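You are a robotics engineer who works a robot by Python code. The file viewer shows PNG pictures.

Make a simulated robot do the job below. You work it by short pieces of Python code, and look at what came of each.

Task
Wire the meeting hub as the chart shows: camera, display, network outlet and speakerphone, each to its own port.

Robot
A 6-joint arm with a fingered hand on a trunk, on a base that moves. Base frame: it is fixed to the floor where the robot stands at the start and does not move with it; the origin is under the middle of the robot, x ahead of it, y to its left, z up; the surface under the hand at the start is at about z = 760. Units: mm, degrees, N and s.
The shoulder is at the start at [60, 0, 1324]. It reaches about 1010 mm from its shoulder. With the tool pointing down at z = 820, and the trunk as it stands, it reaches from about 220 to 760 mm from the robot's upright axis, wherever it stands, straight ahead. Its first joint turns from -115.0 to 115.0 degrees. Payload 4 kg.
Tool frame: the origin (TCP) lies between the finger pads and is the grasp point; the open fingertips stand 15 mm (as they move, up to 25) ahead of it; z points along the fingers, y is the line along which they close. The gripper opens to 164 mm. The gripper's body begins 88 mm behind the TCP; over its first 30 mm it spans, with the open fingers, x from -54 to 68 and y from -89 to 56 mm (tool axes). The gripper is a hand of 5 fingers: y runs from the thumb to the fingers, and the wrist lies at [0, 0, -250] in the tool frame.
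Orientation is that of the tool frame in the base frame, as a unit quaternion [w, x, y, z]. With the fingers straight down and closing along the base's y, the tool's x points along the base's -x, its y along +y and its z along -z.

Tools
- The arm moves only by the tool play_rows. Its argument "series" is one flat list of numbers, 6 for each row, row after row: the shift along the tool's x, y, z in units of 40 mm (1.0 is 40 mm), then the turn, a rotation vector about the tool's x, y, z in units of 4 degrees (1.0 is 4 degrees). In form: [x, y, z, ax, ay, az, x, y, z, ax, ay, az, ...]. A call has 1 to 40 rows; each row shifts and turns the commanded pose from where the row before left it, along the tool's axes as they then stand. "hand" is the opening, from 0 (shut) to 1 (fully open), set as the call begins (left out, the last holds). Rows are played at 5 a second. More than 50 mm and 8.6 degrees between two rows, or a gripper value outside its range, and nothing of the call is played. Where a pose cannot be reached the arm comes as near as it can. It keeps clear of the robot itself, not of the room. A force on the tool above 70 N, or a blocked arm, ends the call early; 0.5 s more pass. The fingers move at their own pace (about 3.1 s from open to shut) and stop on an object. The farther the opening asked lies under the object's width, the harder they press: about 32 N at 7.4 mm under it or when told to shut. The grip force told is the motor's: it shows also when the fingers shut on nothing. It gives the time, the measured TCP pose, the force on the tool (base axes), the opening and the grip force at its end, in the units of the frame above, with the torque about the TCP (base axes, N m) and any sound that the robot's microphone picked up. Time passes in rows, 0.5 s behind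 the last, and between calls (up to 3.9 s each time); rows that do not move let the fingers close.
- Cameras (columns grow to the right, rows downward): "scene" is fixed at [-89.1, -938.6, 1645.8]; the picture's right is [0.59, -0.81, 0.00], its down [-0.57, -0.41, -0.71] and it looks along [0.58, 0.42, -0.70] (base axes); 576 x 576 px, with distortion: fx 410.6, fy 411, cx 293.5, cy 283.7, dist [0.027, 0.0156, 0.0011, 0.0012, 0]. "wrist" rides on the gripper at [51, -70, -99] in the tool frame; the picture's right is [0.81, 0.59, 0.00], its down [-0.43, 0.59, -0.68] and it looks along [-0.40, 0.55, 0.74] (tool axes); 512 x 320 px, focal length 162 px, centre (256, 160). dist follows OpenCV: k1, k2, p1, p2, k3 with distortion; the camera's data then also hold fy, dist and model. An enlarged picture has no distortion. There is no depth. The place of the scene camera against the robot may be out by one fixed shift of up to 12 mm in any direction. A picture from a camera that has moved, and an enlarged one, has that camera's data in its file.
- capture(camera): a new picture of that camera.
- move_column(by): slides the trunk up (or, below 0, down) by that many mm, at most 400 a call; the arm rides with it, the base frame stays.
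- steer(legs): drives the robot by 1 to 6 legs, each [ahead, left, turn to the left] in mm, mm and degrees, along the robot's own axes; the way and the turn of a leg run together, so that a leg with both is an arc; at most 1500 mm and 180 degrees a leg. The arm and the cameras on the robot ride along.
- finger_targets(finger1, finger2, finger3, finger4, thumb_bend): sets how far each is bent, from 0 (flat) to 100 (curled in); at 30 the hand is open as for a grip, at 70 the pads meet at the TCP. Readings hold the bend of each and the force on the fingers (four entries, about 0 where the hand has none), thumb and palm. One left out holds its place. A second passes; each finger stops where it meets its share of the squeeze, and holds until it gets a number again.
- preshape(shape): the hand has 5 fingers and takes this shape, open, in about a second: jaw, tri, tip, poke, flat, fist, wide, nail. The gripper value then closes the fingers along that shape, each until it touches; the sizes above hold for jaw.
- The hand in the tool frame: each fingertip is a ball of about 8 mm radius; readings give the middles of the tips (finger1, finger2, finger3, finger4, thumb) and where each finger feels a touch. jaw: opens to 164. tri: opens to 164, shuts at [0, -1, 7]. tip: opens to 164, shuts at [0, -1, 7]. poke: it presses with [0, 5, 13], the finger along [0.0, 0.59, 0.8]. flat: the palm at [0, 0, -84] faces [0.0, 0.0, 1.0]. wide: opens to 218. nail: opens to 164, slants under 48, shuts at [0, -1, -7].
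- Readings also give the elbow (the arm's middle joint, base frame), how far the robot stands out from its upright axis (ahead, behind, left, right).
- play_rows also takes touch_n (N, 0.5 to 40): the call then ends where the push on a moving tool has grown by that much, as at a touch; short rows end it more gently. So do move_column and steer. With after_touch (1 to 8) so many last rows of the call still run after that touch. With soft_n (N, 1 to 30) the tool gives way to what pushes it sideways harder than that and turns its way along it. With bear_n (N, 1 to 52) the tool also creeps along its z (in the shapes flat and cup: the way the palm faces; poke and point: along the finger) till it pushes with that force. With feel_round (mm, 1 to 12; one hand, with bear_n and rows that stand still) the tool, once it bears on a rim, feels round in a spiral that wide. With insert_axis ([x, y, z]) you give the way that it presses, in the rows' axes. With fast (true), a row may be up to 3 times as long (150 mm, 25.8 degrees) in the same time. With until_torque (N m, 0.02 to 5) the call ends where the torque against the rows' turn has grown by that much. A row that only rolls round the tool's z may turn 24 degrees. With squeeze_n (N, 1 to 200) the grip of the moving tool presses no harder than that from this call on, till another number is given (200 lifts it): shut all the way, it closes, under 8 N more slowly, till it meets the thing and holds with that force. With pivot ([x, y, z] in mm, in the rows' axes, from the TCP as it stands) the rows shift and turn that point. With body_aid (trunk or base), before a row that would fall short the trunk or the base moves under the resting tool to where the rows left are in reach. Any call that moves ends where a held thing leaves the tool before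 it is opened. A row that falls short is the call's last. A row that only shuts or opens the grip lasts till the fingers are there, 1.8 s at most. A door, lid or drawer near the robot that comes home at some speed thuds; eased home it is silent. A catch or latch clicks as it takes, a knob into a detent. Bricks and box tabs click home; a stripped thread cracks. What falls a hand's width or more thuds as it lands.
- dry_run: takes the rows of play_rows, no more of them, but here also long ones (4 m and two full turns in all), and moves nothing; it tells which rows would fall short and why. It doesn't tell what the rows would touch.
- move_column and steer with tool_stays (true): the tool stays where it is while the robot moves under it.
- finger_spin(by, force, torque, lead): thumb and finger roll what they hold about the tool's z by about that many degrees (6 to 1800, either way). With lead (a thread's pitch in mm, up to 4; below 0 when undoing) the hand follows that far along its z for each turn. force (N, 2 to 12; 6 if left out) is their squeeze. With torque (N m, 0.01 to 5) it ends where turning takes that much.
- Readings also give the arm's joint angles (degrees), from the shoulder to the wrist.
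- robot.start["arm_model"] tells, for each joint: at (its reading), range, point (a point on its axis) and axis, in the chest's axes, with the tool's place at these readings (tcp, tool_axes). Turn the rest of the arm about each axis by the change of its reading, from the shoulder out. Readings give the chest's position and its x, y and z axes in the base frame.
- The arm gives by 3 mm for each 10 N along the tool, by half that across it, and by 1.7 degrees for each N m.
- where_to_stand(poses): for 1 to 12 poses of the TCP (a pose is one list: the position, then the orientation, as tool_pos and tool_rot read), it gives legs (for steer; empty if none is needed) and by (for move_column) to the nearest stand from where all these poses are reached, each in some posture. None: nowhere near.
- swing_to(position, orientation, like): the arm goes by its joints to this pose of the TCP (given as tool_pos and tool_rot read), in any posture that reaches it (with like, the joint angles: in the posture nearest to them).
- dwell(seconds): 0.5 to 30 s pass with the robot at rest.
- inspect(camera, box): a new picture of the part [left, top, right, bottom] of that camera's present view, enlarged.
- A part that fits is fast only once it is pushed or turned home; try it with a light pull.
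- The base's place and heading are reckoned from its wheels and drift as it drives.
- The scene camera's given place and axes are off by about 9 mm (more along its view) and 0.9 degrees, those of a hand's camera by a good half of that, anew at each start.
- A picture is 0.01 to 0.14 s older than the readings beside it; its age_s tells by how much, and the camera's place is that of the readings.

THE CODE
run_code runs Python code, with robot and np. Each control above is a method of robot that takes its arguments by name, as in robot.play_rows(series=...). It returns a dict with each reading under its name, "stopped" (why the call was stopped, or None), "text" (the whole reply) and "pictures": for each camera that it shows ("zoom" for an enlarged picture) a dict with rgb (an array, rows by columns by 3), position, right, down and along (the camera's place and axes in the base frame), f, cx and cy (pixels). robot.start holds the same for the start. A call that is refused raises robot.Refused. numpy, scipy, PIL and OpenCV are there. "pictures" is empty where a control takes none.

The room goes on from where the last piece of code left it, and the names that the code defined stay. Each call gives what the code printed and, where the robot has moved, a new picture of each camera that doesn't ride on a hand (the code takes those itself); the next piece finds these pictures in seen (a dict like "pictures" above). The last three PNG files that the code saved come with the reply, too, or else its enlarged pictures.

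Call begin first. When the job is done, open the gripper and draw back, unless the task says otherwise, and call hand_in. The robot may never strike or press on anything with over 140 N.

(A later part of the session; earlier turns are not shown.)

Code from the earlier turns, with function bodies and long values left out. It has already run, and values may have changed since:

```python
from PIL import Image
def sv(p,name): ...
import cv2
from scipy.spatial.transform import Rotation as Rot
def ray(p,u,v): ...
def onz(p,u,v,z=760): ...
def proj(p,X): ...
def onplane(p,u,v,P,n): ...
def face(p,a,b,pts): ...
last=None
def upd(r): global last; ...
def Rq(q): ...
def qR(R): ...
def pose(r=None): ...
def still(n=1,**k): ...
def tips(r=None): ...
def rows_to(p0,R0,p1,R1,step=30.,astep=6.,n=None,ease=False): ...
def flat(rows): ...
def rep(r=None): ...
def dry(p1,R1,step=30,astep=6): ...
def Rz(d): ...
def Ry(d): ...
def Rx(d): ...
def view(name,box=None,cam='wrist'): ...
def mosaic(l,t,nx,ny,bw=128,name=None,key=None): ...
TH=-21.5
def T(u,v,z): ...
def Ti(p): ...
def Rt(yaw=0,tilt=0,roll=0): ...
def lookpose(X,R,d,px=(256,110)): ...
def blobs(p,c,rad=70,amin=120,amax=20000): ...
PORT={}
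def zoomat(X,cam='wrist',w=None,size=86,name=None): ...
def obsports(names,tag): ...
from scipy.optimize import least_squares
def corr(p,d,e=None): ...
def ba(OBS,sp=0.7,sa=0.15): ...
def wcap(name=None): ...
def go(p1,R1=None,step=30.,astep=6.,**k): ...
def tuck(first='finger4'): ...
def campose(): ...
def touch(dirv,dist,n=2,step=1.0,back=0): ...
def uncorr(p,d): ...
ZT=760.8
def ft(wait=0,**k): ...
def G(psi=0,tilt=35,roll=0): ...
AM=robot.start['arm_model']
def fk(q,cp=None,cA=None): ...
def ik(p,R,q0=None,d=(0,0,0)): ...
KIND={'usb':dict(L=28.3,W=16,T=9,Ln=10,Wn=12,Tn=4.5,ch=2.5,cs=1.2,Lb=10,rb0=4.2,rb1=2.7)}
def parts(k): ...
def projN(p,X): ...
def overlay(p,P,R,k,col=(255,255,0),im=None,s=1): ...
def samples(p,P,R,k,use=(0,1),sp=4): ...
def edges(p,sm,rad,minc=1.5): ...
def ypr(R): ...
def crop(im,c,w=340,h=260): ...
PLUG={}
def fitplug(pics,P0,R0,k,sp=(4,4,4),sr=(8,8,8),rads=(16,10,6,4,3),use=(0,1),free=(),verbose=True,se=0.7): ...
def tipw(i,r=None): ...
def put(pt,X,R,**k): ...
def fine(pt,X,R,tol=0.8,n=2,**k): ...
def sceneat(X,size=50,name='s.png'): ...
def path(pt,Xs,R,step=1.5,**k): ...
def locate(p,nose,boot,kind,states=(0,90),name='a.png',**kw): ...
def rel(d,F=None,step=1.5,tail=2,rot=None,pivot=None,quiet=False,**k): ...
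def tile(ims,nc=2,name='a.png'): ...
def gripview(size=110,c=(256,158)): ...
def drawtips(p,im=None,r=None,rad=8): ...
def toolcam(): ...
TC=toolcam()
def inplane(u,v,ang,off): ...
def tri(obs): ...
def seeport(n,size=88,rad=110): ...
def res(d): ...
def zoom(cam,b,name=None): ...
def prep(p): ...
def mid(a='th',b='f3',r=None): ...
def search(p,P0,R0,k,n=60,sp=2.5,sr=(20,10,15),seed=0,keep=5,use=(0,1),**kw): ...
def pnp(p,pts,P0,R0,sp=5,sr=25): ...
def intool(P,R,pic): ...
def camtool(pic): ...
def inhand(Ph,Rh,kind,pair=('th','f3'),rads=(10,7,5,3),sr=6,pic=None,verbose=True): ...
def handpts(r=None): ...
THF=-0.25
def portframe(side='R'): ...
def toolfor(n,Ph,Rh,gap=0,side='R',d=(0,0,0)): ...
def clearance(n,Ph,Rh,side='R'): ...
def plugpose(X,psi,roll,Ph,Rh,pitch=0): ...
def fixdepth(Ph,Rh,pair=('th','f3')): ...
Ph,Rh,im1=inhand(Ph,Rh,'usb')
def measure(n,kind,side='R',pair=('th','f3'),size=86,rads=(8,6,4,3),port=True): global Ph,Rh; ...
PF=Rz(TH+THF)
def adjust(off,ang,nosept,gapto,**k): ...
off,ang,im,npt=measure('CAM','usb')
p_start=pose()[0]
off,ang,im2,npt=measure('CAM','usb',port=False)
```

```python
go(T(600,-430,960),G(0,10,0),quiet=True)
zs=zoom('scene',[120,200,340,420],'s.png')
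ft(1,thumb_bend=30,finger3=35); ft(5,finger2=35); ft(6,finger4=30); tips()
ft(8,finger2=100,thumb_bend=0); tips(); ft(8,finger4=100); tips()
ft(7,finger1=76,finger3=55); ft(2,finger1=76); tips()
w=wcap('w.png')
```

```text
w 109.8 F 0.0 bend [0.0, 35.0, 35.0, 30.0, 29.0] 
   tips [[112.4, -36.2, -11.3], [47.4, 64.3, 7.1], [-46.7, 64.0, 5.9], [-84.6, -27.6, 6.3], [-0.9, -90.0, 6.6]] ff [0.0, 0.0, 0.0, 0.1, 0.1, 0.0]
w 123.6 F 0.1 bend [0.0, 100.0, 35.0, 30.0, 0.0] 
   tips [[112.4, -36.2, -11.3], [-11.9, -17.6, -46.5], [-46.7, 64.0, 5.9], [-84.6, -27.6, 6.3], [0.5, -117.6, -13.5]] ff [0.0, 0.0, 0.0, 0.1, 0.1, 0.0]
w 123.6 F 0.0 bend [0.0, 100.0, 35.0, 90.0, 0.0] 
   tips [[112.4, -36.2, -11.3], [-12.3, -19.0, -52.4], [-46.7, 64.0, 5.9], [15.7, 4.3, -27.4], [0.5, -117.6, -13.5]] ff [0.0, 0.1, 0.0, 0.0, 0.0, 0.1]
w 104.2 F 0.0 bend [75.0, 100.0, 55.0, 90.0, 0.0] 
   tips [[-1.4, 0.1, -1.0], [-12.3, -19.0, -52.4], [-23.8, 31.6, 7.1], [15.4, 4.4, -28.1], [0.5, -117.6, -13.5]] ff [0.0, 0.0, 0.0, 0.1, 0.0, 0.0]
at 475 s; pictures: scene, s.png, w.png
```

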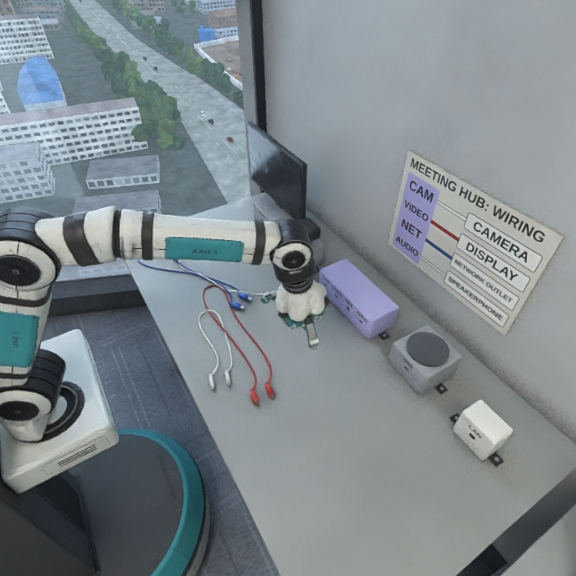

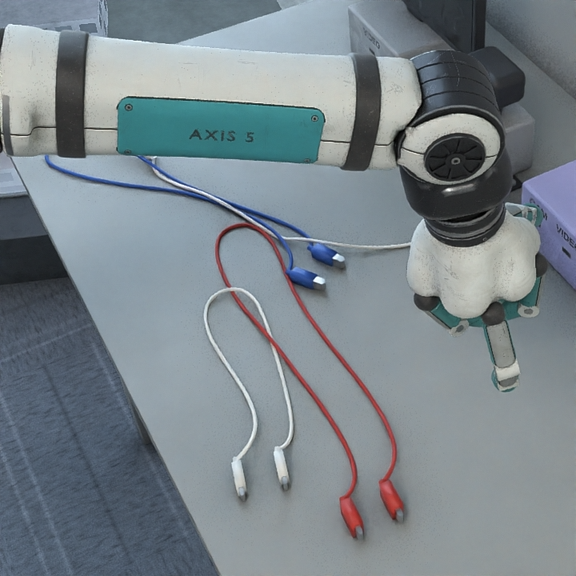

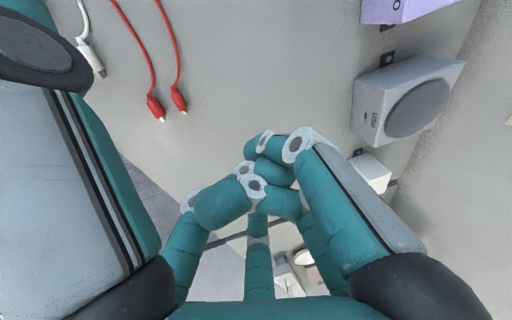

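```python
def nominalL(kind,tilt=33,back=17,U=np.array([-1.2,0.3,-0.6])):
    k=KIND[kind]; sep=k['T']+16-3.5; e3=np.array([-.588,.809,0])
    rs=np.linspace(5,50,451); Ls=rs[:,None]*e3+[0,0,8.5]; Lw=Ls[np.argmin(abs(np.linalg.norm(Ls-U,axis=1)-sep))]
    t=(Lw-U)/np.linalg.norm(Lw-U); a=np.array([0,0,1.])-t[2]*t; a/=np.linalg.norm(a); b=np.cross(t,a)
    if b[:2]@[-.588,-.809]<0: b=-b
    s=np.sin(np.radians(tilt))/a[2]; n=s*a+np.sqrt(1-s*s)*b
    Rh=np.array([n,np.cross(-t,n),-t]).T; return (U+Lw)/2+n*back,Rh
Ph,Rh=nominalL('usb'); print(Ph,Rh.T.round(2).tolist())
def handpts_L():
    r=dict(last); r['bend']=[76,100,64,90,0]; r['fingertips']=[[-1.2,.3,-.6],[-12,-19,-52],[-11.5,15.8,8.5],[15.4,4.4,-28],[0.5,-117.6,-13.5]]; return handpts(r)
def showpts(R,p,org,F):
    for k,(q,rad) in handpts_L().items():
        X=F.T@(p+R@q-org); print(f'{k:6s} front {X[0]+rad:6.1f}  lat {X[1]:7.1f}  above table {(p+R@q)[2]-ZT-rad:6.1f}')
p,R=toolfor('AUDIO',Ph,Rh,0,'L'); showpts(R,p,PORT['AUDIO'],PF); print()
p,R=plugpose(T(600,0,ZT+8),0,90,Ph,Rh); showpts(R,p,T(600,0,0),Rz(TH))
def ikall(p,R,d=(0,0,0)):
    out=[]
    for q0 in ([0,40,0,90,-60,50,-60],[0,40,0,90,120,-50,120]):
        q,e=ik(p,R,q0,d); q[[4,6]]=(q[[4,6]]+180)%360-180; out.append(q.round().tolist()+[round(e)])
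    return out
for n in PORT:
    for dv in (-200,0,200):
        print(n,'base v',-237+dv,ikall(*toolfor(n,Ph,Rh,0,'L'),(0,dv,0))[0])
```

```text
[-15.5  -2.7  13.2] [[-0.52, -0.65, 0.54], [-0.69, -0.05, -0.72], [0.5, -0.75, -0.42]]
f1tip  front   -8.0  lat    -0.0  above table   46.7
f1dip  front  -21.2  lat     2.9  above table   64.4
f1pip  front  -38.6  lat     4.4  above table   88.5
f1mcp  front  -65.0  lat    36.9  above table  112.6
f2tip  front  -17.7  lat    45.6  above table   77.6
f2dip  front  -23.5  lat    28.1  above table   62.7
f2pip  front  -52.8  lat    16.9  above table   53.4
f2mcp  front  -91.1  lat    46.1  above table   63.4
f3tip  front   -7.8  lat    -0.3  above table   26.0
f3dip  front  -22.6  lat    23.1  above table   21.0
f3pip  front  -39.7  lat    48.4  above table   12.3
f3mcp  front  -61.5  lat    84.9  above table   35.1
f4tip  front  -34.3  lat     8.2  above table   63.6
f4dip  front  -13.7  lat    20.1  above table   53.3
f4pip  front   -4.9  lat    51.3  above table   54.0
f4mcp  front  -17.2  lat    99.7  above table   66.8
thtip  front   61.3  lat    14.3  above table  141.9
thdip  front   45.3  lat    28.1  above table  139.2
thpip  front   20.2  lat    44.5  above table  133.3
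thmcp  front  -19.4  lat    70.0  above table  114.7
cam    front  -32.2  lat    41.3  above table  164.8
palm   front  -30.2  lat    89.2  above table   54.2
wrist  front  -93.3  lat   179.7  above table  102.2

f1tip  front   -8.0  lat   -10.7  above table   -1.0
f1dip  front  -21.2  lat   -30.4  above table   -0.1
f1pip  front  -38.6  lat   -55.5  above table    0.4
f1mcp  front  -65.0  lat   -85.7  above table   26.9
f2tip  front  -17.7  lat   -41.6  above table   44.6
f2dip  front  -23.5  lat   -28.7  above table   25.1
f2pip  front  -52.8  lat   -20.4  above table   12.9
f2mcp  front  -91.1  lat   -36.4  above table   36.1
f3tip  front   -7.8  lat    10.0  above table   -1.3
f3dip  front  -22.6  lat    13.0  above table   20.1
f3pip  front  -39.7  lat    20.7  above table   44.4
f3mcp  front  -61.5  lat    -8.1  above table   74.9
f4tip  front  -34.3  lat   -27.6  above table    7.2
f4dip  front  -13.7  lat   -19.3  above table   17.1
f4pip  front   -4.9  lat   -21.0  above table   47.3
f4mcp  front  -17.2  lat   -39.8  above table   89.7
thtip  front   61.3  lat  -106.0  above table   13.3
thdip  front   45.3  lat  -105.2  above table   25.1
thpip  front   20.2  lat  -100.3  above table   40.5
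thmcp  front  -19.4  lat   -87.7  above table   60.0
cam    front  -32.2  lat  -141.8  above table   27.3
palm   front  -30.2  lat   -64.2  above table   42.2
wrist  front  -93.3  lat  -117.2  above table  127.7
AUDIO base v -437 [-21.0, 49.0, 0.0, 77.0, -77.0, 63.0, -95.0, 0]
AUDIO base v -237 [-3.0, 43.0, 0.0, 88.0, -91.0, 49.0, -91.0, 0]
AUDIO base v -37 [16.0, 46.0, 0.0, 82.0, -101.0, 34.0, -92.0, 0]
NET base v -437 [-26.0, 52.0, 0.0, 71.0, -74.0, 68.0, -97.0, 0]
NET base v -237 [-8.0, 44.0, 0.0, 87.0, -87.0, 53.0, -91.0, 0]
NET base v -37 [11.0, 44.0, 0.0, 85.0, -99.0, 38.0, -91.0, 0]
VIDEO base v -437 [-30.0, 57.0, 0.0, 62.0, -71.0, 72.0, -99.0, 0]
VIDEO base v -237 [-14.0, 45.0, 0.0, 84.0, -83.0, 57.0, -92.0, 0]
VIDEO base v -37 [5.0, 43.0, 0.0, 87.0, -96.0, 42.0, -90.0, 0]
CAM base v -437 [-34.0, 63.0, 0.0, 50.0, -68.0, 78.0, -104.0, 0]
CAM base v -237 [-19.0, 47.0, 0.0, 80.0, -79.0, 61.0, -94.0, 0]
CAM base v -37 [-0.0, 43.0, 0.0, 88.0, -93.0, 46.0, -90.0, 0]
camera base v -437 [-43.0, 84.0, 0.0, 12.0, -65.0, 88.0, -116.0, 42]
camera base v -237 [-31.0, 58.0, 0.0, 59.0, -70.0, 74.0, -100.0, 0]
camera base v -37 [-15.0, 46.0, 0.0, 83.0, -82.0, 58.0, -93.0, 0]
display base v -437 [-53.0, 84.0, 0.0, 12.0, -65.0, 80.0, -112.0, 171]
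display base v -237 [-45.0, 84.0, 0.0, 12.0, -65.0, 87.0, -115.0, 58]
display base v -37 [-33.0, 62.0, 0.0, 53.0, -68.0, 76.0, -103.0, 0]
spk base v -437 [-5.0, 43.0, 0.0, 88.0, -89.0, 50.0, -91.0, 0]
spk base v -237 [14.0, 45.0, 0.0, 84.0, -101.0, 36.0, -91.0, 0]
spk base v -37 [30.0, 58.0, 0.0, 61.0, -94.0, 21.0, -110.0, 0]
LAN base v -437 [14.0, 45.0, 0.0, 84.0, -101.0, 36.0, -91.0, 0]
LAN base v -237 [30.0, 57.0, 0.0, 61.0, -94.0, 21.0, -109.0, 0]
LAN base v -37 [42.0, 85.0, 0.0, 12.0, -28.0, 18.0, 177.0, 48]
at 475 s; pictures: none, as the robot has not moved
```

```python
print(last['joint angles'])
go(T(600,-200,1000),Rt(-90),quiet=True); go(T(560,0,1020),Rt(0),quiet=True); go(T(520,200,1030),Rt(40))
zs=zoom('scene',[120,210,340,430],'s.png')
```

```text
[21.4, 15.4, 0.0, 86.7, 3.9, 68.5, 48.5]
Traceback (most recent call last):
  File "code67", line 3, in <module>
    go(T(600,-200,1000),Rt(-90),quiet=True); go(T(560,0,1020),Rt(0),quiet=True); go(T(520,200,1030),Rt(40))
    ~~^^^^^^^^^^^^^^^^^^^^^^^^^^^^^^^^^^^^^
  File "code21", line 8, in go
    if not t.startswith('every row'): raise RuntimeError(t)
                                      ^^^^^^^^^^^^^^^^^^^^^
RuntimeError: would fall short: row 11, 12 (row 11: joint 5 at its end (1 is at the shoulder); short by 19.0 mm and 6.0 degrees; the last pose is in reach with the trunk moved by 50.0 mm; with body_aid the robot looks for a place from which the rows are in reach)
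fingertips at the last pose, as now bent (base frame): [[485.0, -408.0, 1001.0], [463.0, -411.0, 1052.0], [506.0, -439.0, 993.0], [494.0, -394.0, 1028.0], [375.0, -363.0, 1013.0]]
at 475 s; pictures: scene
```

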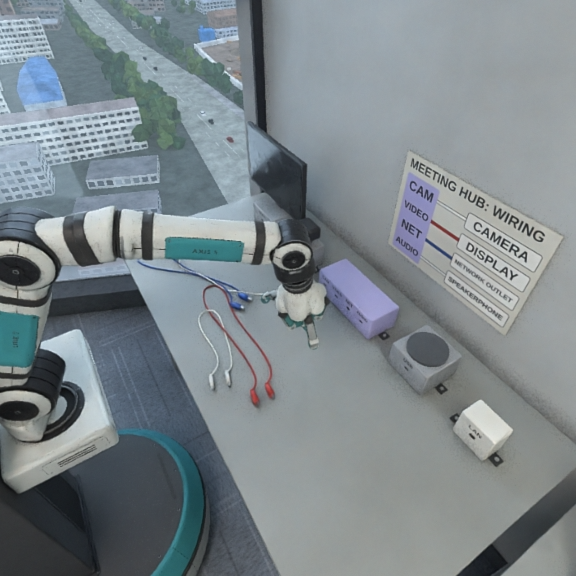

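```python
LIM=np.array(AM['range'])
def obstacle_gap(p,R,pts=None):
    worst=(1e9,None)
    boxes=[('table',(335,1100,-950,395,700,ZT)),('devices',(808,910,-810,240,700,850)),('camhead',(820,885,-92,-32,840,925)),('screen',(858,885,-8,345,868,1100)),('wall',(985,1200,-2000,2000,0,2500))]
    for k,(q,rad) in (pts or handpts()).items():
        X=Ti(p+R@q)
        for n,b in boxes:
            d=np.linalg.norm(np.maximum(0,np.maximum(np.array(b[::2])-X,X-np.array(b[1::2]))))-rad
            if d<worst[0]: worst=(round(d,1),k,n)
    return worst
def solve(p,R,seeds=None):
    best=None
    for q0 in seeds or [last['joint angles'],[0,40,0,90,-60,50,-90],[0,40,0,90,0,50,0],[0,40,0,90,60,50,-150],[0,40,0,90,0,50,120]]:
        q,e=ik(p,R,q0); q[[4,6]]=(q[[4,6]]+180)%360-180
        if e<1 and all(LIM[i,0]<=q[i]<=LIM[i,1] for i in (0,1,3,4,5,6)) and q[5]>0: return q
    raise RuntimeError(f'no ik {q} {e}')
def goj(p1,R1,q1=None,step=25,astep=6,mingap=15,run=True,**k):
    p1=np.array(p1,float); q0=np.array(last['joint angles'],float); q1=solve(p1,R1) if q1 is None else q1
    p0,R0=pose(); pa,Ra=fk(q0); pb,Rb=fk(q1); ts=np.linspace(0,1,101); PS=[]
    for t in ts:
        p,R=fk(q0+(q1-q0)*t); e=Rot.from_matrix(R0@Ra.T).as_rotvec()*(1-t)+Rot.from_matrix(R1@Rb.T).as_rotvec()*t
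        PS.append((p+(p0-pa)*(1-t)+(p1-pb)*t,Rot.from_rotvec(e).as_matrix()@R))
    c=np.cumsum([0]+[max(np.linalg.norm(a[0]-b[0])/step,np.degrees(Rot.from_matrix(a[1].T@b[1]).magnitude())/astep) for a,b in zip(PS,PS[1:])])
    n=int(np.ceil(c[-1]))+1; idx=sorted(set(np.searchsorted(c,np.linspace(0,c[-1],n+1)[1:-1]).tolist()+[0,100]))
    hp=handpts(); g=min((obstacle_gap(*PS[i],hp) for i in idx),key=lambda x:x[0])
    print('goj to',q1.round(),'rows',len(idx)-1,'gap',g)
    if g[0]<mingap: raise RuntimeError('too near')
    rows=[]
    for a,b in zip(idx,idx[1:]): rows+=rows_to(*PS[a],*PS[b],n=1)
    if not run: return
    rows+=[[0]*6]*2
    while rows:
        t=robot.dry_run(series=flat(rows[:40]))['text']
        if not t.startswith('every row'): raise RuntimeError(t)
        upd(robot.play_rows(series=flat(rows[:40]),**k)); rows=rows[40:]
        if last['stopped']: break
    rep(); print('   err',pose()[0]-p1)
PARK=(T(540,230,960),Rt(20,20))
goj(*PARK)
zs=zoom('scene',[120,210,340,430],'s.png'); w=wcap('w.png')
```

```text
goj to [-48.  26.   0.  74. -10.  63. -59.] rows 32 gap (np.float64(111.0), 'f3tip', 'camhead')
t 482.8 pos [588.0, 15.5, 960.8] F [-0.04, -0.1, -0.34] T [-0.01, 0.02, -0.01] stop None J [-47.4, 25.0, 0.0, 74.7, -9.9, 62.8, -59.5]
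   err [ 1.3 -0.6  0.8]
at 483 s; pictures: scene, s.png, w.png
```

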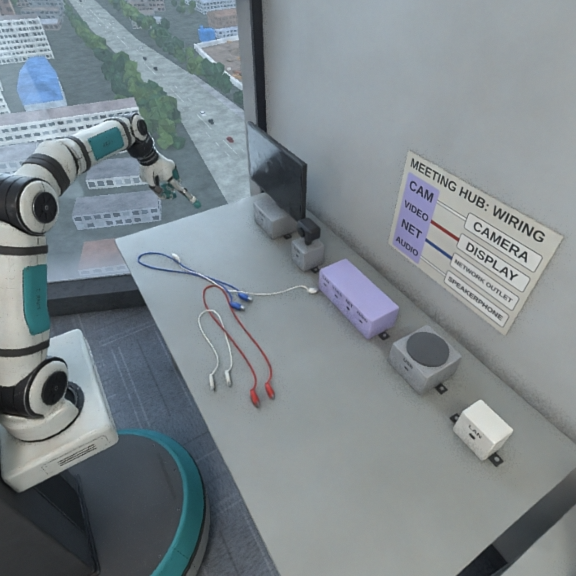

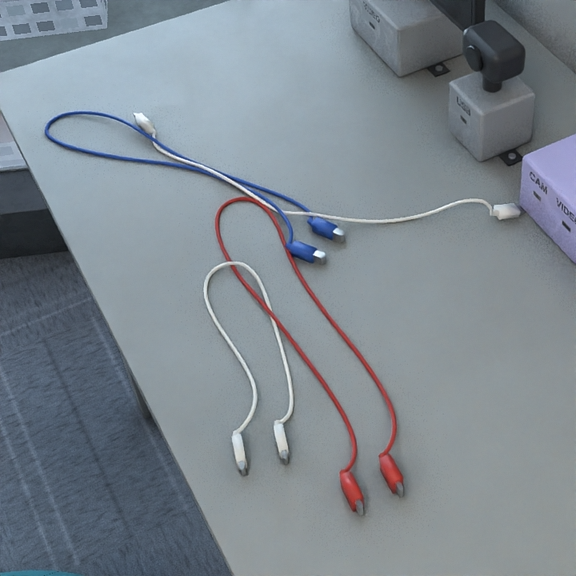

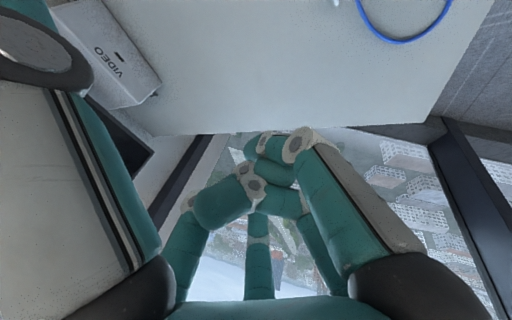

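```python
zs=zoomat(T(405,-315,770),'scene',size=48,name='s.png')
z2_=zoomat(T(785,-200,770),'scene',size=48,name='s2.png')
```

```text
at 483 s; pictures: s.png, s2.png
```

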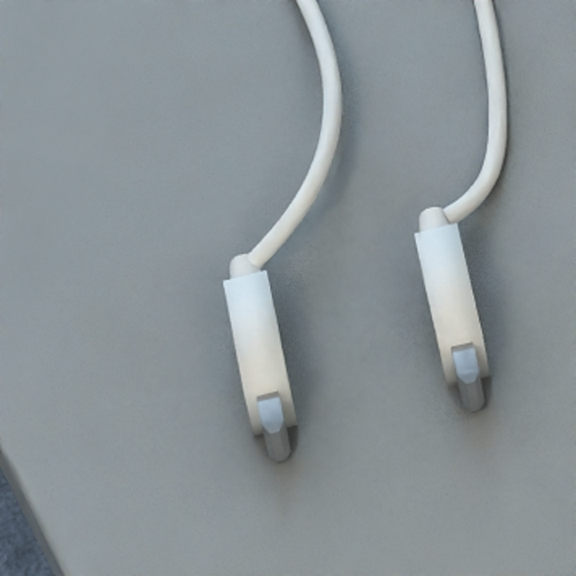

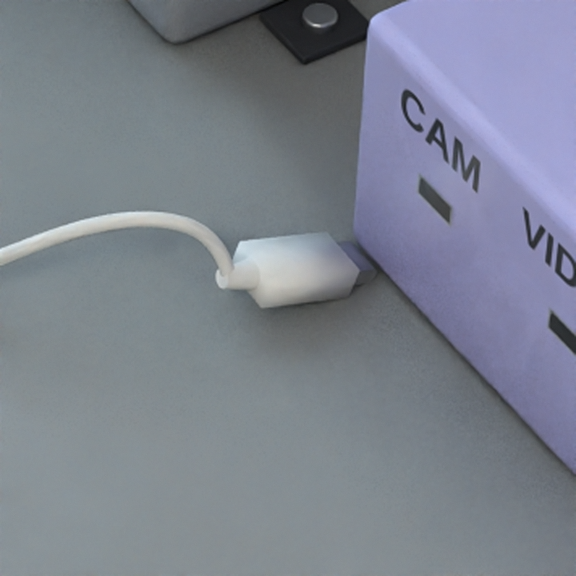

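```python
P,R,roll=locate(z2_,(374,262),(222,280),'usb',name='b.png'); PLUG['w1b']=(P,R)
PLUG['w2a']=locate(zs,(277,445),(241,262),'usb',states=(90,))[:2]
PLUG['w2b']=locate(zs,(471,396),(430,214),'usb',states=(90,))[:2]
Ph,Rh=nominalL('usb',tilt=31)
for n in ['w2a','w2b']:
    P,R=PLUG[n]; p,R=plugpose(P,ypr(R)[0],97,Ph,Rh)
    for dz in (0,200,400): print(n,dz,ikall(p,R,(0,0,dz)))
```

```text
fit n,inl (51, 44) P [ 807.8 -194.7  765.3] ypr [-20.6   1.9  -2.8] sd [0.31, 0.31, 0.3, 1.18, 1.76, 1.83] {}
fit n,inl (57, 47) P [ 803.  -196.6  768.8] ypr [-22.9   0.   92.2] sd [0.27, 0.29, 0.3, 1.16, 1.78, 1.84] {}
fit n,inl (95, 95) P [ 390.3 -339.   768.8] ypr [-105.     0.3   89.7] sd [0.07, 0.23, 0.3, 1.24, 0.38, 0.14] {}
fit n,inl (94, 89) P [ 429.  -349.4  768.8] ypr [-105.     1.1   90.5] sd [0.09, 0.28, 0.3, 1.71, 0.52, 0.14] {}
w2a 0 [[-17.0, -2.0, 0.0, 155.0, -76.0, 47.0, 57.0, 0], [-17.0, -2.0, 0.0, 155.0, 104.0, -47.0, -123.0, 0]]
w2a 200 [[-17.0, 46.0, 0.0, 144.0, -112.0, 50.0, 108.0, 0], [-17.0, 46.0, 0.0, 144.0, 68.0, -50.0, -72.0, 0]]
w2a 400 [[-17.0, 83.0, 0.0, 118.0, -120.0, 54.0, 121.0, 0], [-17.0, 83.0, 0.0, 118.0, 60.0, -54.0, -59.0, 0]]
w2b 0 [[-13.0, 3.0, 0.0, 149.0, -79.0, 45.0, 55.0, 0], [-13.0, 3.0, 0.0, 149.0, 101.0, -45.0, -125.0, 0]]
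w2b 200 [[-13.0, 45.0, 0.0, 140.0, -112.0, 48.0, 102.0, 0], [-13.0, 45.0, 0.0, 140.0, 68.0, -48.0, -78.0, 0]]
w2b 400 [[-13.0, 82.0, 0.0, 114.0, -120.0, 53.0, 114.0, 0], [-13.0, 82.0, 0.0, 114.0, 60.0, -53.0, -66.0, 0]]
at 483 s; pictures: b.png, a.png
```

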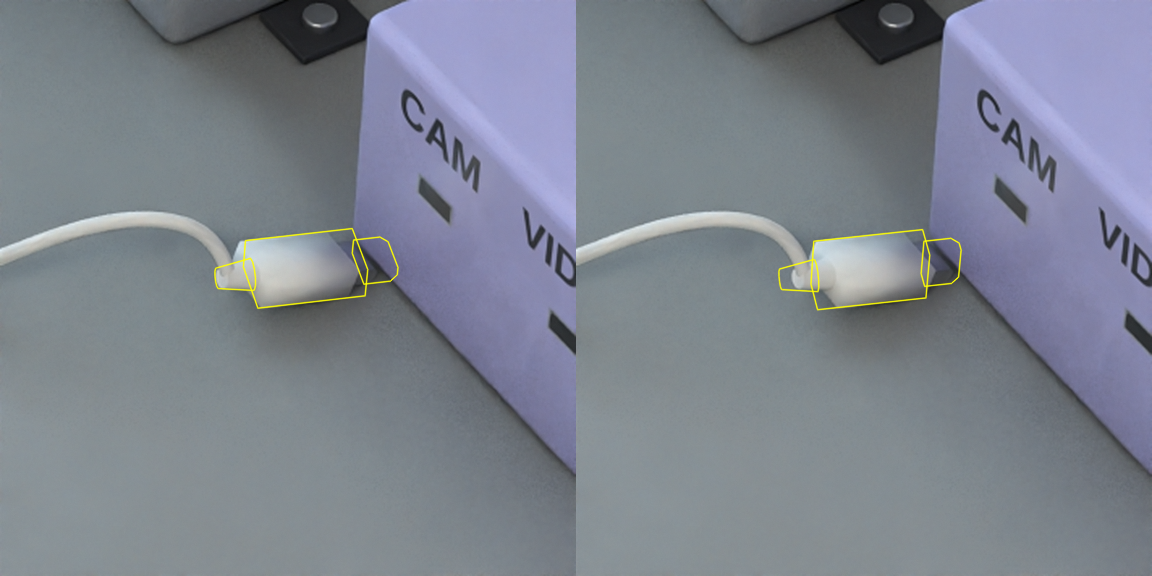

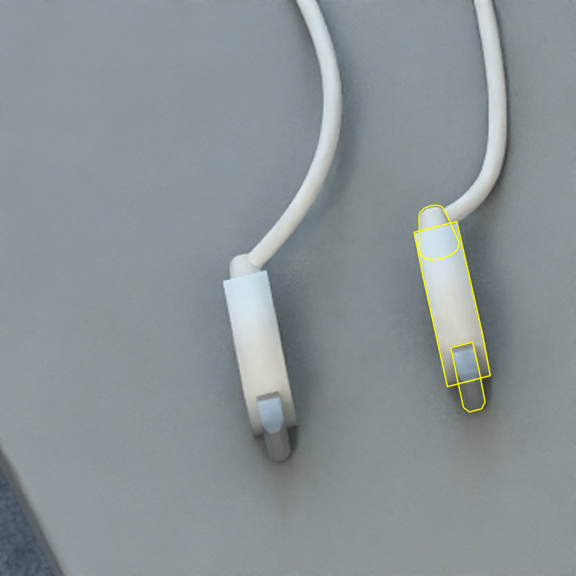

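```python
upd(robot.move_column(by=250,tool_stays=True)); rep()
ft(1,finger3=59)
P,R=PLUG['w2a']; psi=ypr(R)[0]; Rp=Rz(TH+psi)
p,Rg=plugpose(P,psi,87,Ph,Rh)
goj(T(500,-200,930),Rz(TH-60)@Rx(87)@Rh.T)
goj(p+[0,0,70],Rg)
go(p+[0,0,25]+Rp@[0,-2.5,0],Rg,step=8,tail=3)
w=wcap('w.png'); z=zoomat(P+Rp@[-10,0,0],w=w,size=90)
P2,R2,_=fitplug([z],P,R,KIND['usb'],sp=(3,3,.5),sr=(2,2,3),rads=(20,14,8,5,3))
Image.fromarray(drawtips(z,overlay(z,P2,R2,KIND['usb']))).save('z.png')
```

```text
t 487.0 pos [588.0, 16.2, 959.1] F [-0.4, 0.2, -0.1] T [0.03, -0.02, -0.02] stop None J [-47.4, 38.9, 0.0, 90.5, -16.0, 33.8, -50.7]
goj to [ -18.   19.    0.  144. -119.   29.   60.] rows 20 gap (np.float64(161.9), 'f1tip', 'table')
t 493.4 pos [393.2, -367.9, 930.2] F [-0.16, 0.37, -0.36] T [-0.02, 0.0, 0.0] stop None J [-18.2, 18.6, 0.0, 143.9, -119.5, 28.7, 60.7]
   err [1.3 1.4 0.2]
goj to [-14.  36.   0. 144. -99.  40.  85.] rows 9 gap (np.float64(70.0), 'f1tip', 'table')
t 496.3 pos [240.8, -439.1, 836.6] F [-0.25, -0.07, -0.26] T [0.03, -0.02, -0.02] stop None J [-13.1, 36.4, 0.0, 144.6, -100.4, 40.1, 86.0]
   err [ 0.9 -1.2 -1.5]
t 498.2 pos [236.1, -436.2, 794.0] F [-0.11, -0.06, -0.16] T [0.01, 0.0, -0.02] stop None J [-13.5, 45.7, 0.0, 141.4, -106.9, 41.6, 95.1]
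   err [-1.8  0.2  0.9] [-0.  -0.1 -0. ]
fit n,inl (41, 31) P [ 391.  -337.2  768.9] ypr [-108.9    1.1   88.3] sd [0.59, 0.49, 0.45, 1.23, 1.61, 1.64] {}
at 498 s; pictures: scene, w.png, z.png
```

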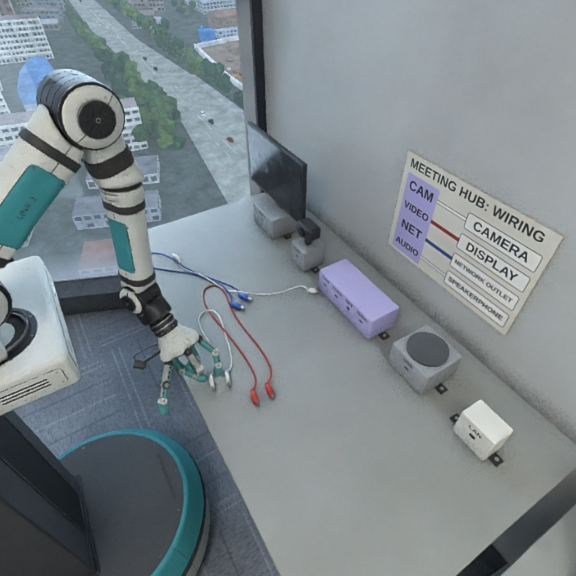

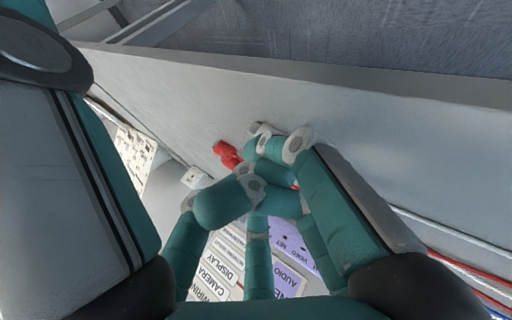

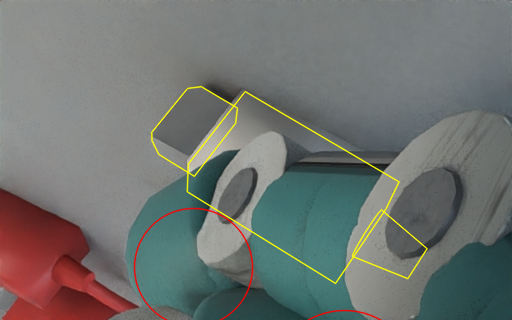

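```python
def tipsrel(P,Rp):
    O=np.array([P[0],P[1],ZT]); return [Rp.T@(tipw(f)-O) for f in ('f1','f3')]
print(tipsrel(P,Rp))
rel([0,0,-12],step=2,touch_n=3,quiet=True); print(tipsrel(P,Rp))
touch([0,0,-1],16,1.5,step=0.6); print(tipsrel(P,Rp),last['finger forces'],last.get('touch'))
rel([0,0,0.7],quiet=True)
def drawtips_s(p,im=None):
    im=p['rgb'].copy() if im is None else im
    for f in ('f1','f3'):
        X=tipw(f); c=proj(p,X); d=(X-p['position'])@p['along']; cv2.circle(im,(int(c[0]),int(c[1])),int(8*p['f']/d),(255,0,0),1,cv2.LINE_AA)
    return im
s_=zoomat(P+Rp@[-15,-15,10],'scene',size=60); Image.fromarray(drawtips_s(s_)).save('s.png')
g=gripview(100,(248,146)); Image.fromarray(drawtips(g)).save('z.png')
```

```text
[array([-16. , -15. ,  34.9]), array([-18.7,  15.6,  37.7])]
[array([-15.4, -14.5,  22.4]), array([-18. ,  16.1,  25.2])]
t 504.9 pos [237.6, -437.1, 768.9] F [0.0, 0.1, 1.3] T [0.04, -0.01, -0.01] stop stopped in row 22: the force on the tool changed by as much as was asked; the commanded pose now lies on the row's line, as far along as the tool got J [-13.4, 50.7, 0.0, 139.0, -109.6, 42.3, 98.7]
[array([-16. , -12.9,  10.8]), array([-18.9,  17.4,  12.6])] [0.1, 0.1, 0.0, 0.1, 0.0, 0.0] None
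at 506 s; pictures: scene, s.png, z.png
```

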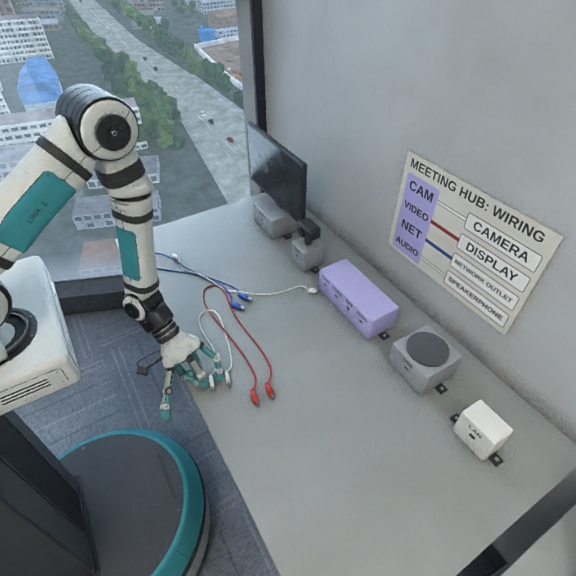

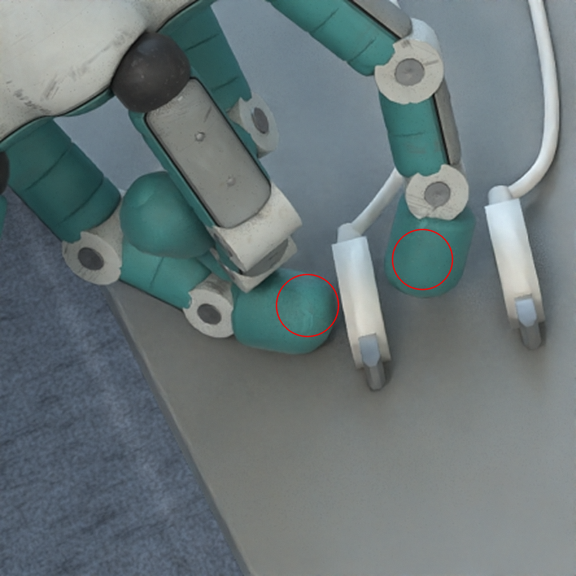

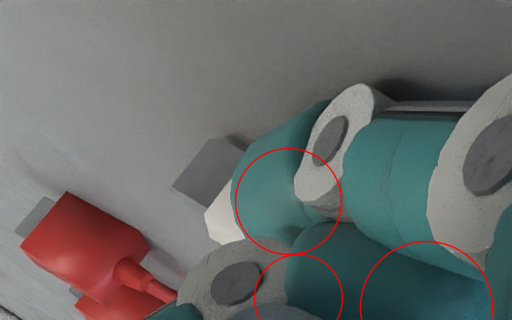

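```python
def touches():
    return [l for l in last['text'].split('\n') if l.startswith('touch')]
rel([0,0,-0.8],quiet=True)
ft(0.6,finger3=67); tips(); print(touches(),tipsrel(P,Rp),last['mean force'])
s_=zoomat(P+Rp@[-15,-15,10],'scene',size=60); Image.fromarray(drawtips_s(s_)).save('s.png')
g=gripview(100,(248,146)); Image.fromarray(drawtips(g)).save('z.png')
```

```text
w 103.3 F 7.1 bend [75.0, 100.0, 63.0, 90.0, 0.0] 
   tips [[-0.7, -0.7, -0.8], [-12.3, -19.0, -52.4], [-12.0, 15.3, 10.0], [15.4, 4.4, -28.1], [0.5, -117.6, -13.5]] ff [6.4, 0.0, 8.1, 0.1, 0.1, 0.1]
['touch: [[-2.5, 5.0, 8.3], -, [-9.2, 12.7, 9.3], -, -]'] [array([-14.5, -16.5,  11.5]), array([-13.3,   5.8,   9.5])] [-0.08, 0.29, 3.19]
at 508 s; pictures: scene, s.png, z.png
```

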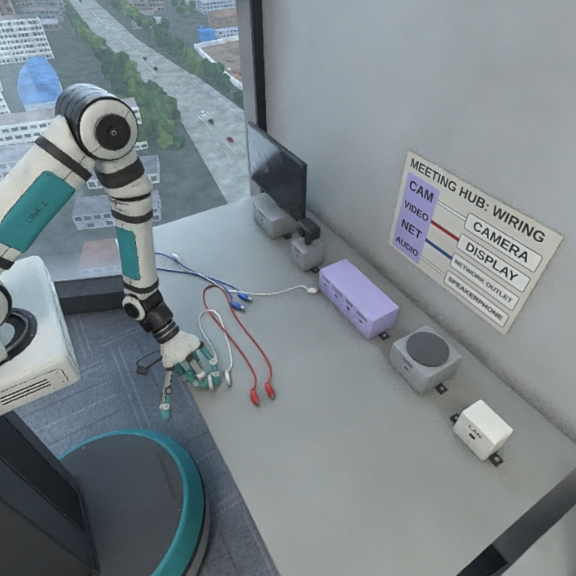

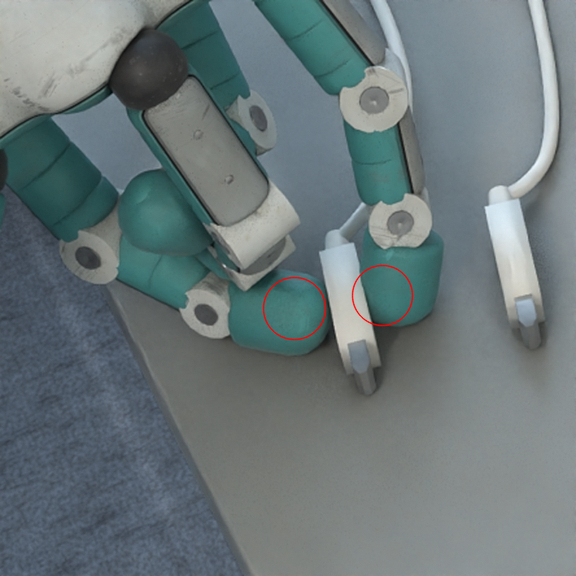

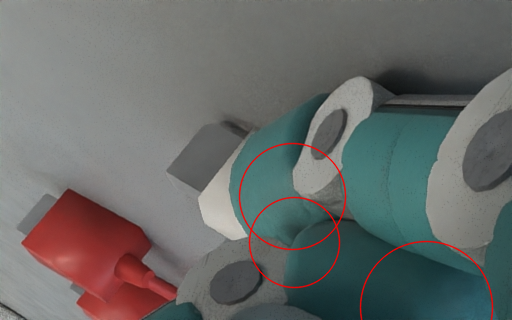

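```python
import re
def touchpts(r=None):
    r=r or last
    for l in r['text'].split('\n'):
        if l.startswith('touch'):
            return eval(re.sub(r'-(?=[,\]])','None',l.split(':',1)[1]))
    return [None]*5
rel([0,0,10],step=2,quiet=True); rel([0,0,35],step=5,tail=3); tips(); print(touches())
def both(kind,rads=(14,10,7,5,3),sr=6,center=None,ssize=44,wsize=86,se=2.0,verbose=True):
    global Ph,Rh
    k=KIND[kind]; c=proj(TC,Ph+Rh@[-1,0,0]); g=gripview(wsize,(int(round(c[0])),int(round(c[1]))))
    t,Rt_=camtool(g); P0,R0=t+Rt_@Ph,Rt_@Rh
    s_=zoomat(P0 if center is None else center,'scene',size=ssize)
    P,R,_=fitplug([g,s_],P0,R0,k,sp=(3,3,3),sr=(sr,)*3,rads=rads,se=se,verbose=verbose); E=fitplug.E.copy()
    ims=[overlay(g,P+E[0],R,k),overlay(s_,P+E[1],R,k)]
    Ph2,Rh2=intool(P+E[0],R,g)
    tp=[Rh2.T@(np.array(q)-Ph2) for q in touchpts() if q is not None]
    if verbose: print('Ph',Ph2,'change',np.degrees(Rot.from_matrix(Rh.T@Rh2).as_rotvec()),'touch in plug',tp,'scene offset',Ti(E[1]-E[0]),'tool z in plug',(Rh2[2]*100).round())
    Ph,Rh=Ph2,Rh2
    return ims,(g,s_)
def show2(ims,name='a.png'):
    a=np.zeros((576,512,3),np.uint8); a[128:448]=ims[0]; Image.fromarray(np.hstack([a,ims[1]])).save(name)
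Ph0,Rh0=Ph.copy(),Rh.copy()
Rh=Rh0@Rx(3); Ph=Ph0+Rh@[-2,0,0]
ims,pcs=both('usb'); show2(ims)
```

```text
t 511.6 pos [237.6, -438.1, 814.4] F [0.13, -0.12, 0.06] T [-0.01, -0.05, -0.02] stop None J [-13.3, 41.4, 0.0, 143.3, -104.3, 40.9, 91.5]
w 104.4 F 6.6 bend [75.0, 100.0, 62.0, 90.0, 0.0] 
   tips [[0.2, 0.3, -1.5], [-12.3, -19.0, -52.4], [-12.0, 15.3, 10.0], [15.4, 4.4, -28.1], [0.5, -117.6, -13.5]] ff [6.3, 0.0, 6.3, 0.0, 0.0, 0.0]
['touch: [[-2.4, 5.9, 7.6], -, [-8.4, 13.3, 8.0], -, -]']
fit n,inl (90, 54) P [ 387.4 -339.   814.9] ypr [-106.4    1.4   93.1] sd [1.34, 1.44, 1.56, 0.6, 0.46, 0.35] {}
Ph [-16.1  -0.7  13.6] change [ 3.2 -1.4 -1.3] touch in plug [array([-14.7,  -4.7,   5.4]), array([-16.4,  -2.1,  -3.7])] scene offset [-2.5 -0.7 -0.4] tool z in plug [ 52. -78. -35.]
at 512 s; pictures: scene, a.png
```

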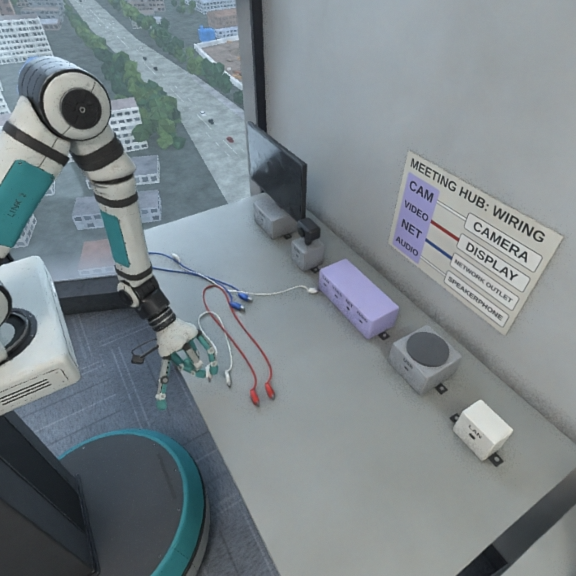

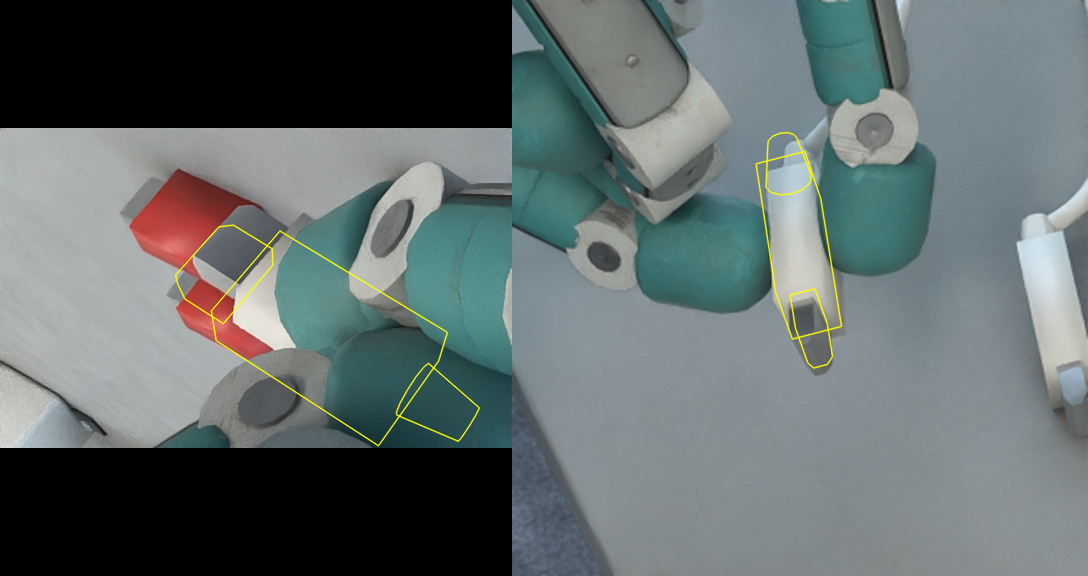

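```python
def pnp2(obs,P0,R0,sp=5,sr=25,se=2.0):
    def res(x):
        R=R0@Rot.from_rotvec(np.radians(x[3:6])).as_matrix(); r=[]
        for i,(p,pts) in enumerate(obs):
            r+=[(proj(p,P0+x[:3]+(x[6:] if i else 0)+R@np.array(m))-uv)/2 for m,uv in pts]
        return np.concatenate(r+[x[:3]/sp,x[3:6]/sr,x[6:]/se])
    s=least_squares(res,np.zeros(9)); x=s.x; print('pnp rms',np.sqrt(np.mean(s.fun**2)).round(2),Ti(x[6:])); return P0+x[:3],R0@Rot.from_rotvec(np.radians(x[3:6])).as_matrix(),x[6:]
g,s_=pcs; t,Rt_=camtool(g)
P1,R1,e=pnp2([(g,[((9,-5,1.25),(233,78)),((9,5,1.25),(193,130)),((0,8,4.5),(234,170)),((0,8,-4.5),(235,194))]),(s_,[((9,-5,0),(310,371)),((9,5,0),(295,333)),((-28.2,8,4.5),(257,171)),((-28.2,8,-4.5),(303,160))])],t+Rt_@Ph,Rt_@Rh)
print(Ti(P1),ypr(R1))
Ph,Rh=intool(P1,R1,g)
ims,pcs=both('usb',rads=(7,5,4,3),sr=4); show2(ims)
```

```text
pnp rms 0.83 [-0.1 -0.8 -1. ]
[ 386.8 -337.3  811.9] [-109.3   -3.2   92.4]
fit n,inl (156, 143) P [ 385.9 -337.1  811.7] ypr [-111.     0.3   98.5] sd [1.29, 1.37, 1.47, 0.31, 0.3, 0.19] {}
Ph [-11.   -2.3  12.4] change [ 6.  -2.  -3.4] touch in plug [array([-12.5,  -2.1,   2. ]), array([-14.7,  -0.4,  -7.1])] scene offset [ 1.2 -3.  -2.2] tool z in plug [ 47. -82. -32.]
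at 512 s; pictures: a.png
```

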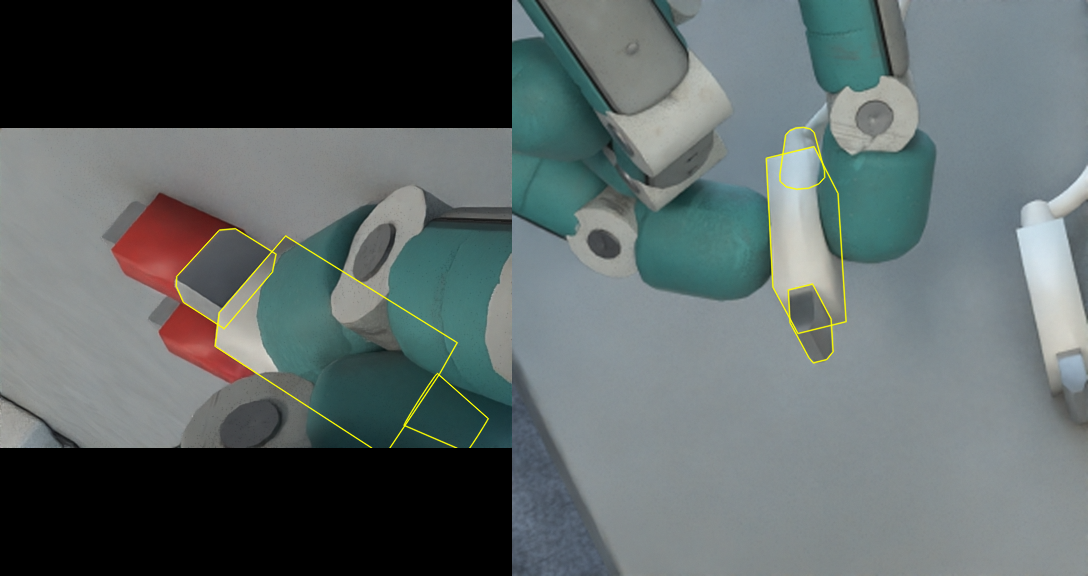

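```python
rel([0,0,-25],step=4,quiet=True)
ft(0.8,finger1=78,finger3=70); tips(); print(touches())
ims,pcs=both('usb',rads=(14,10,7,5,3),sr=5); show2(ims)
```

```text
w 105.4 F 7.1 bend [77.0, 100.0, 64.0, 90.0, 0.0] 
   tips [[-3.9, 2.3, -4.0], [-12.6, -17.4, -53.4], [-1.2, 18.4, 10.9], [14.9, 5.2, -28.0], [0.5, -117.6, -13.5]] ff [7.2, 0.0, 7.2, 0.0, 0.1, 0.1]
['touch: [[-5.3, 7.0, 2.3], -, [-2.9, 15.8, 6.5], -, -]']
fit n,inl (42, 25) P [ 386.4 -335.9  788.4] ypr [-107.3    6.9  102.3] sd [1.34, 1.44, 1.56, 0.63, 0.96, 0.48] {}
Ph [-12.1  -3.1  12.9] change [ 3.5  2.4 -7.2] touch in plug [array([-16.1,   1.4,   0.6]), array([-20.6,  -5.9,  -4.8])] scene offset [1.  2.4 1.4] tool z in plug [ 59. -77. -25.]
at 516 s; pictures: scene, a.png
```

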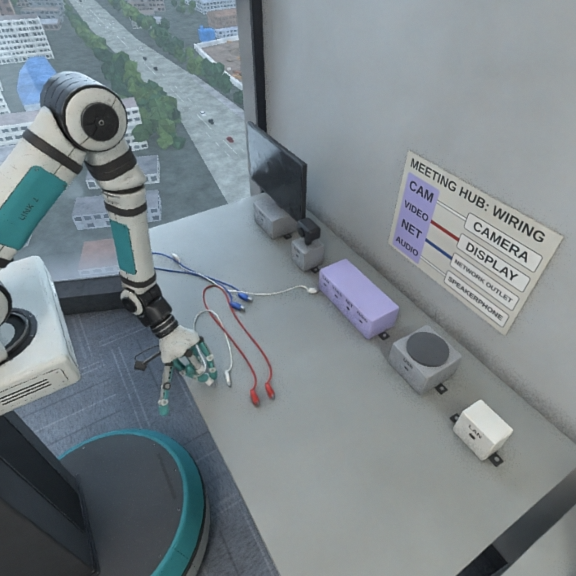

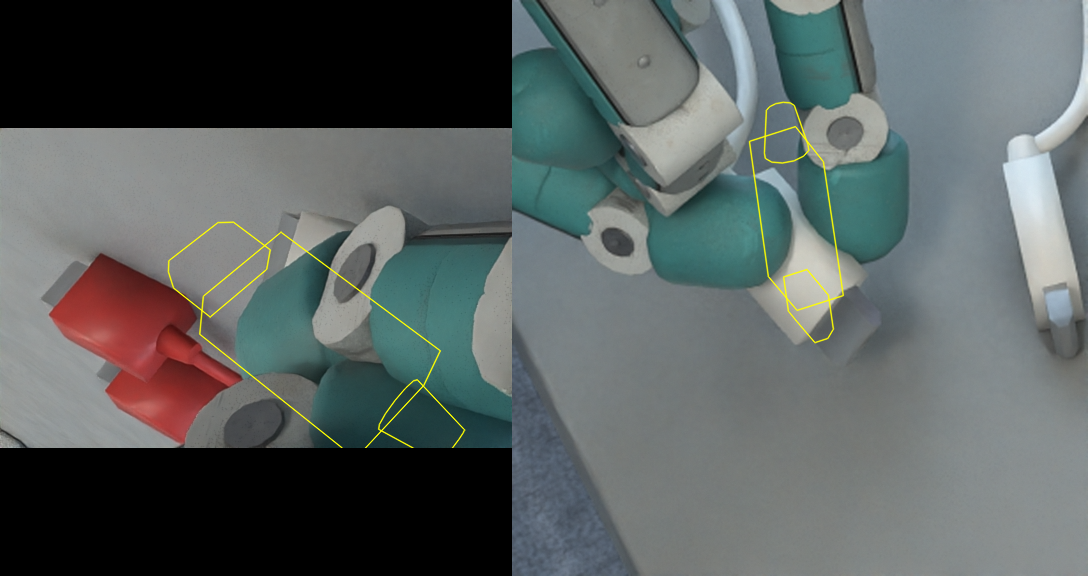

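```python
touch([0,0,-1],24,1.5,step=0.8); print(tipsrel(P,Rp))
ft(1.5,finger3=56); ft(1,finger1=75.5); tips()
rel([0,-4,6],Rp,quiet=True); rel([0,0,40],step=5,quiet=True); rel([-20,-40,20],Rp,step=10,tail=3,quiet=True)
zs=zoomat(T(405,-325,770),'scene',size=48,name='s.png')
```

```text
t 519.1 pos [235.9, -437.0, 780.2] F [0.2, 0.1, -0.1] T [0.03, 0.02, 0.01] stop stopped in row 14: the force on the tool changed by as much as was asked; the commanded pose now lies on the row's line, as far along as the tool got J [-13.4, 48.6, 0.0, 140.1, -108.7, 42.1, 97.4]
[array([-16.9, -12.9,  24.8]), array([-21.3,   3.5,  10.7])]
w 105.2 F 2.6 bend [75.0, 100.0, 56.0, 90.0, 0.0] 
   tips [[-1.7, 0.2, -0.8], [-13.1, -18.3, -53.4], [-22.7, 30.2, 5.8], [14.9, 5.2, -28.0], [0.5, -117.6, -13.5]] ff [5.3, 0.0, 0.1, 0.0, 0.0, 0.0]
at 529 s; pictures: scene, s.png
```

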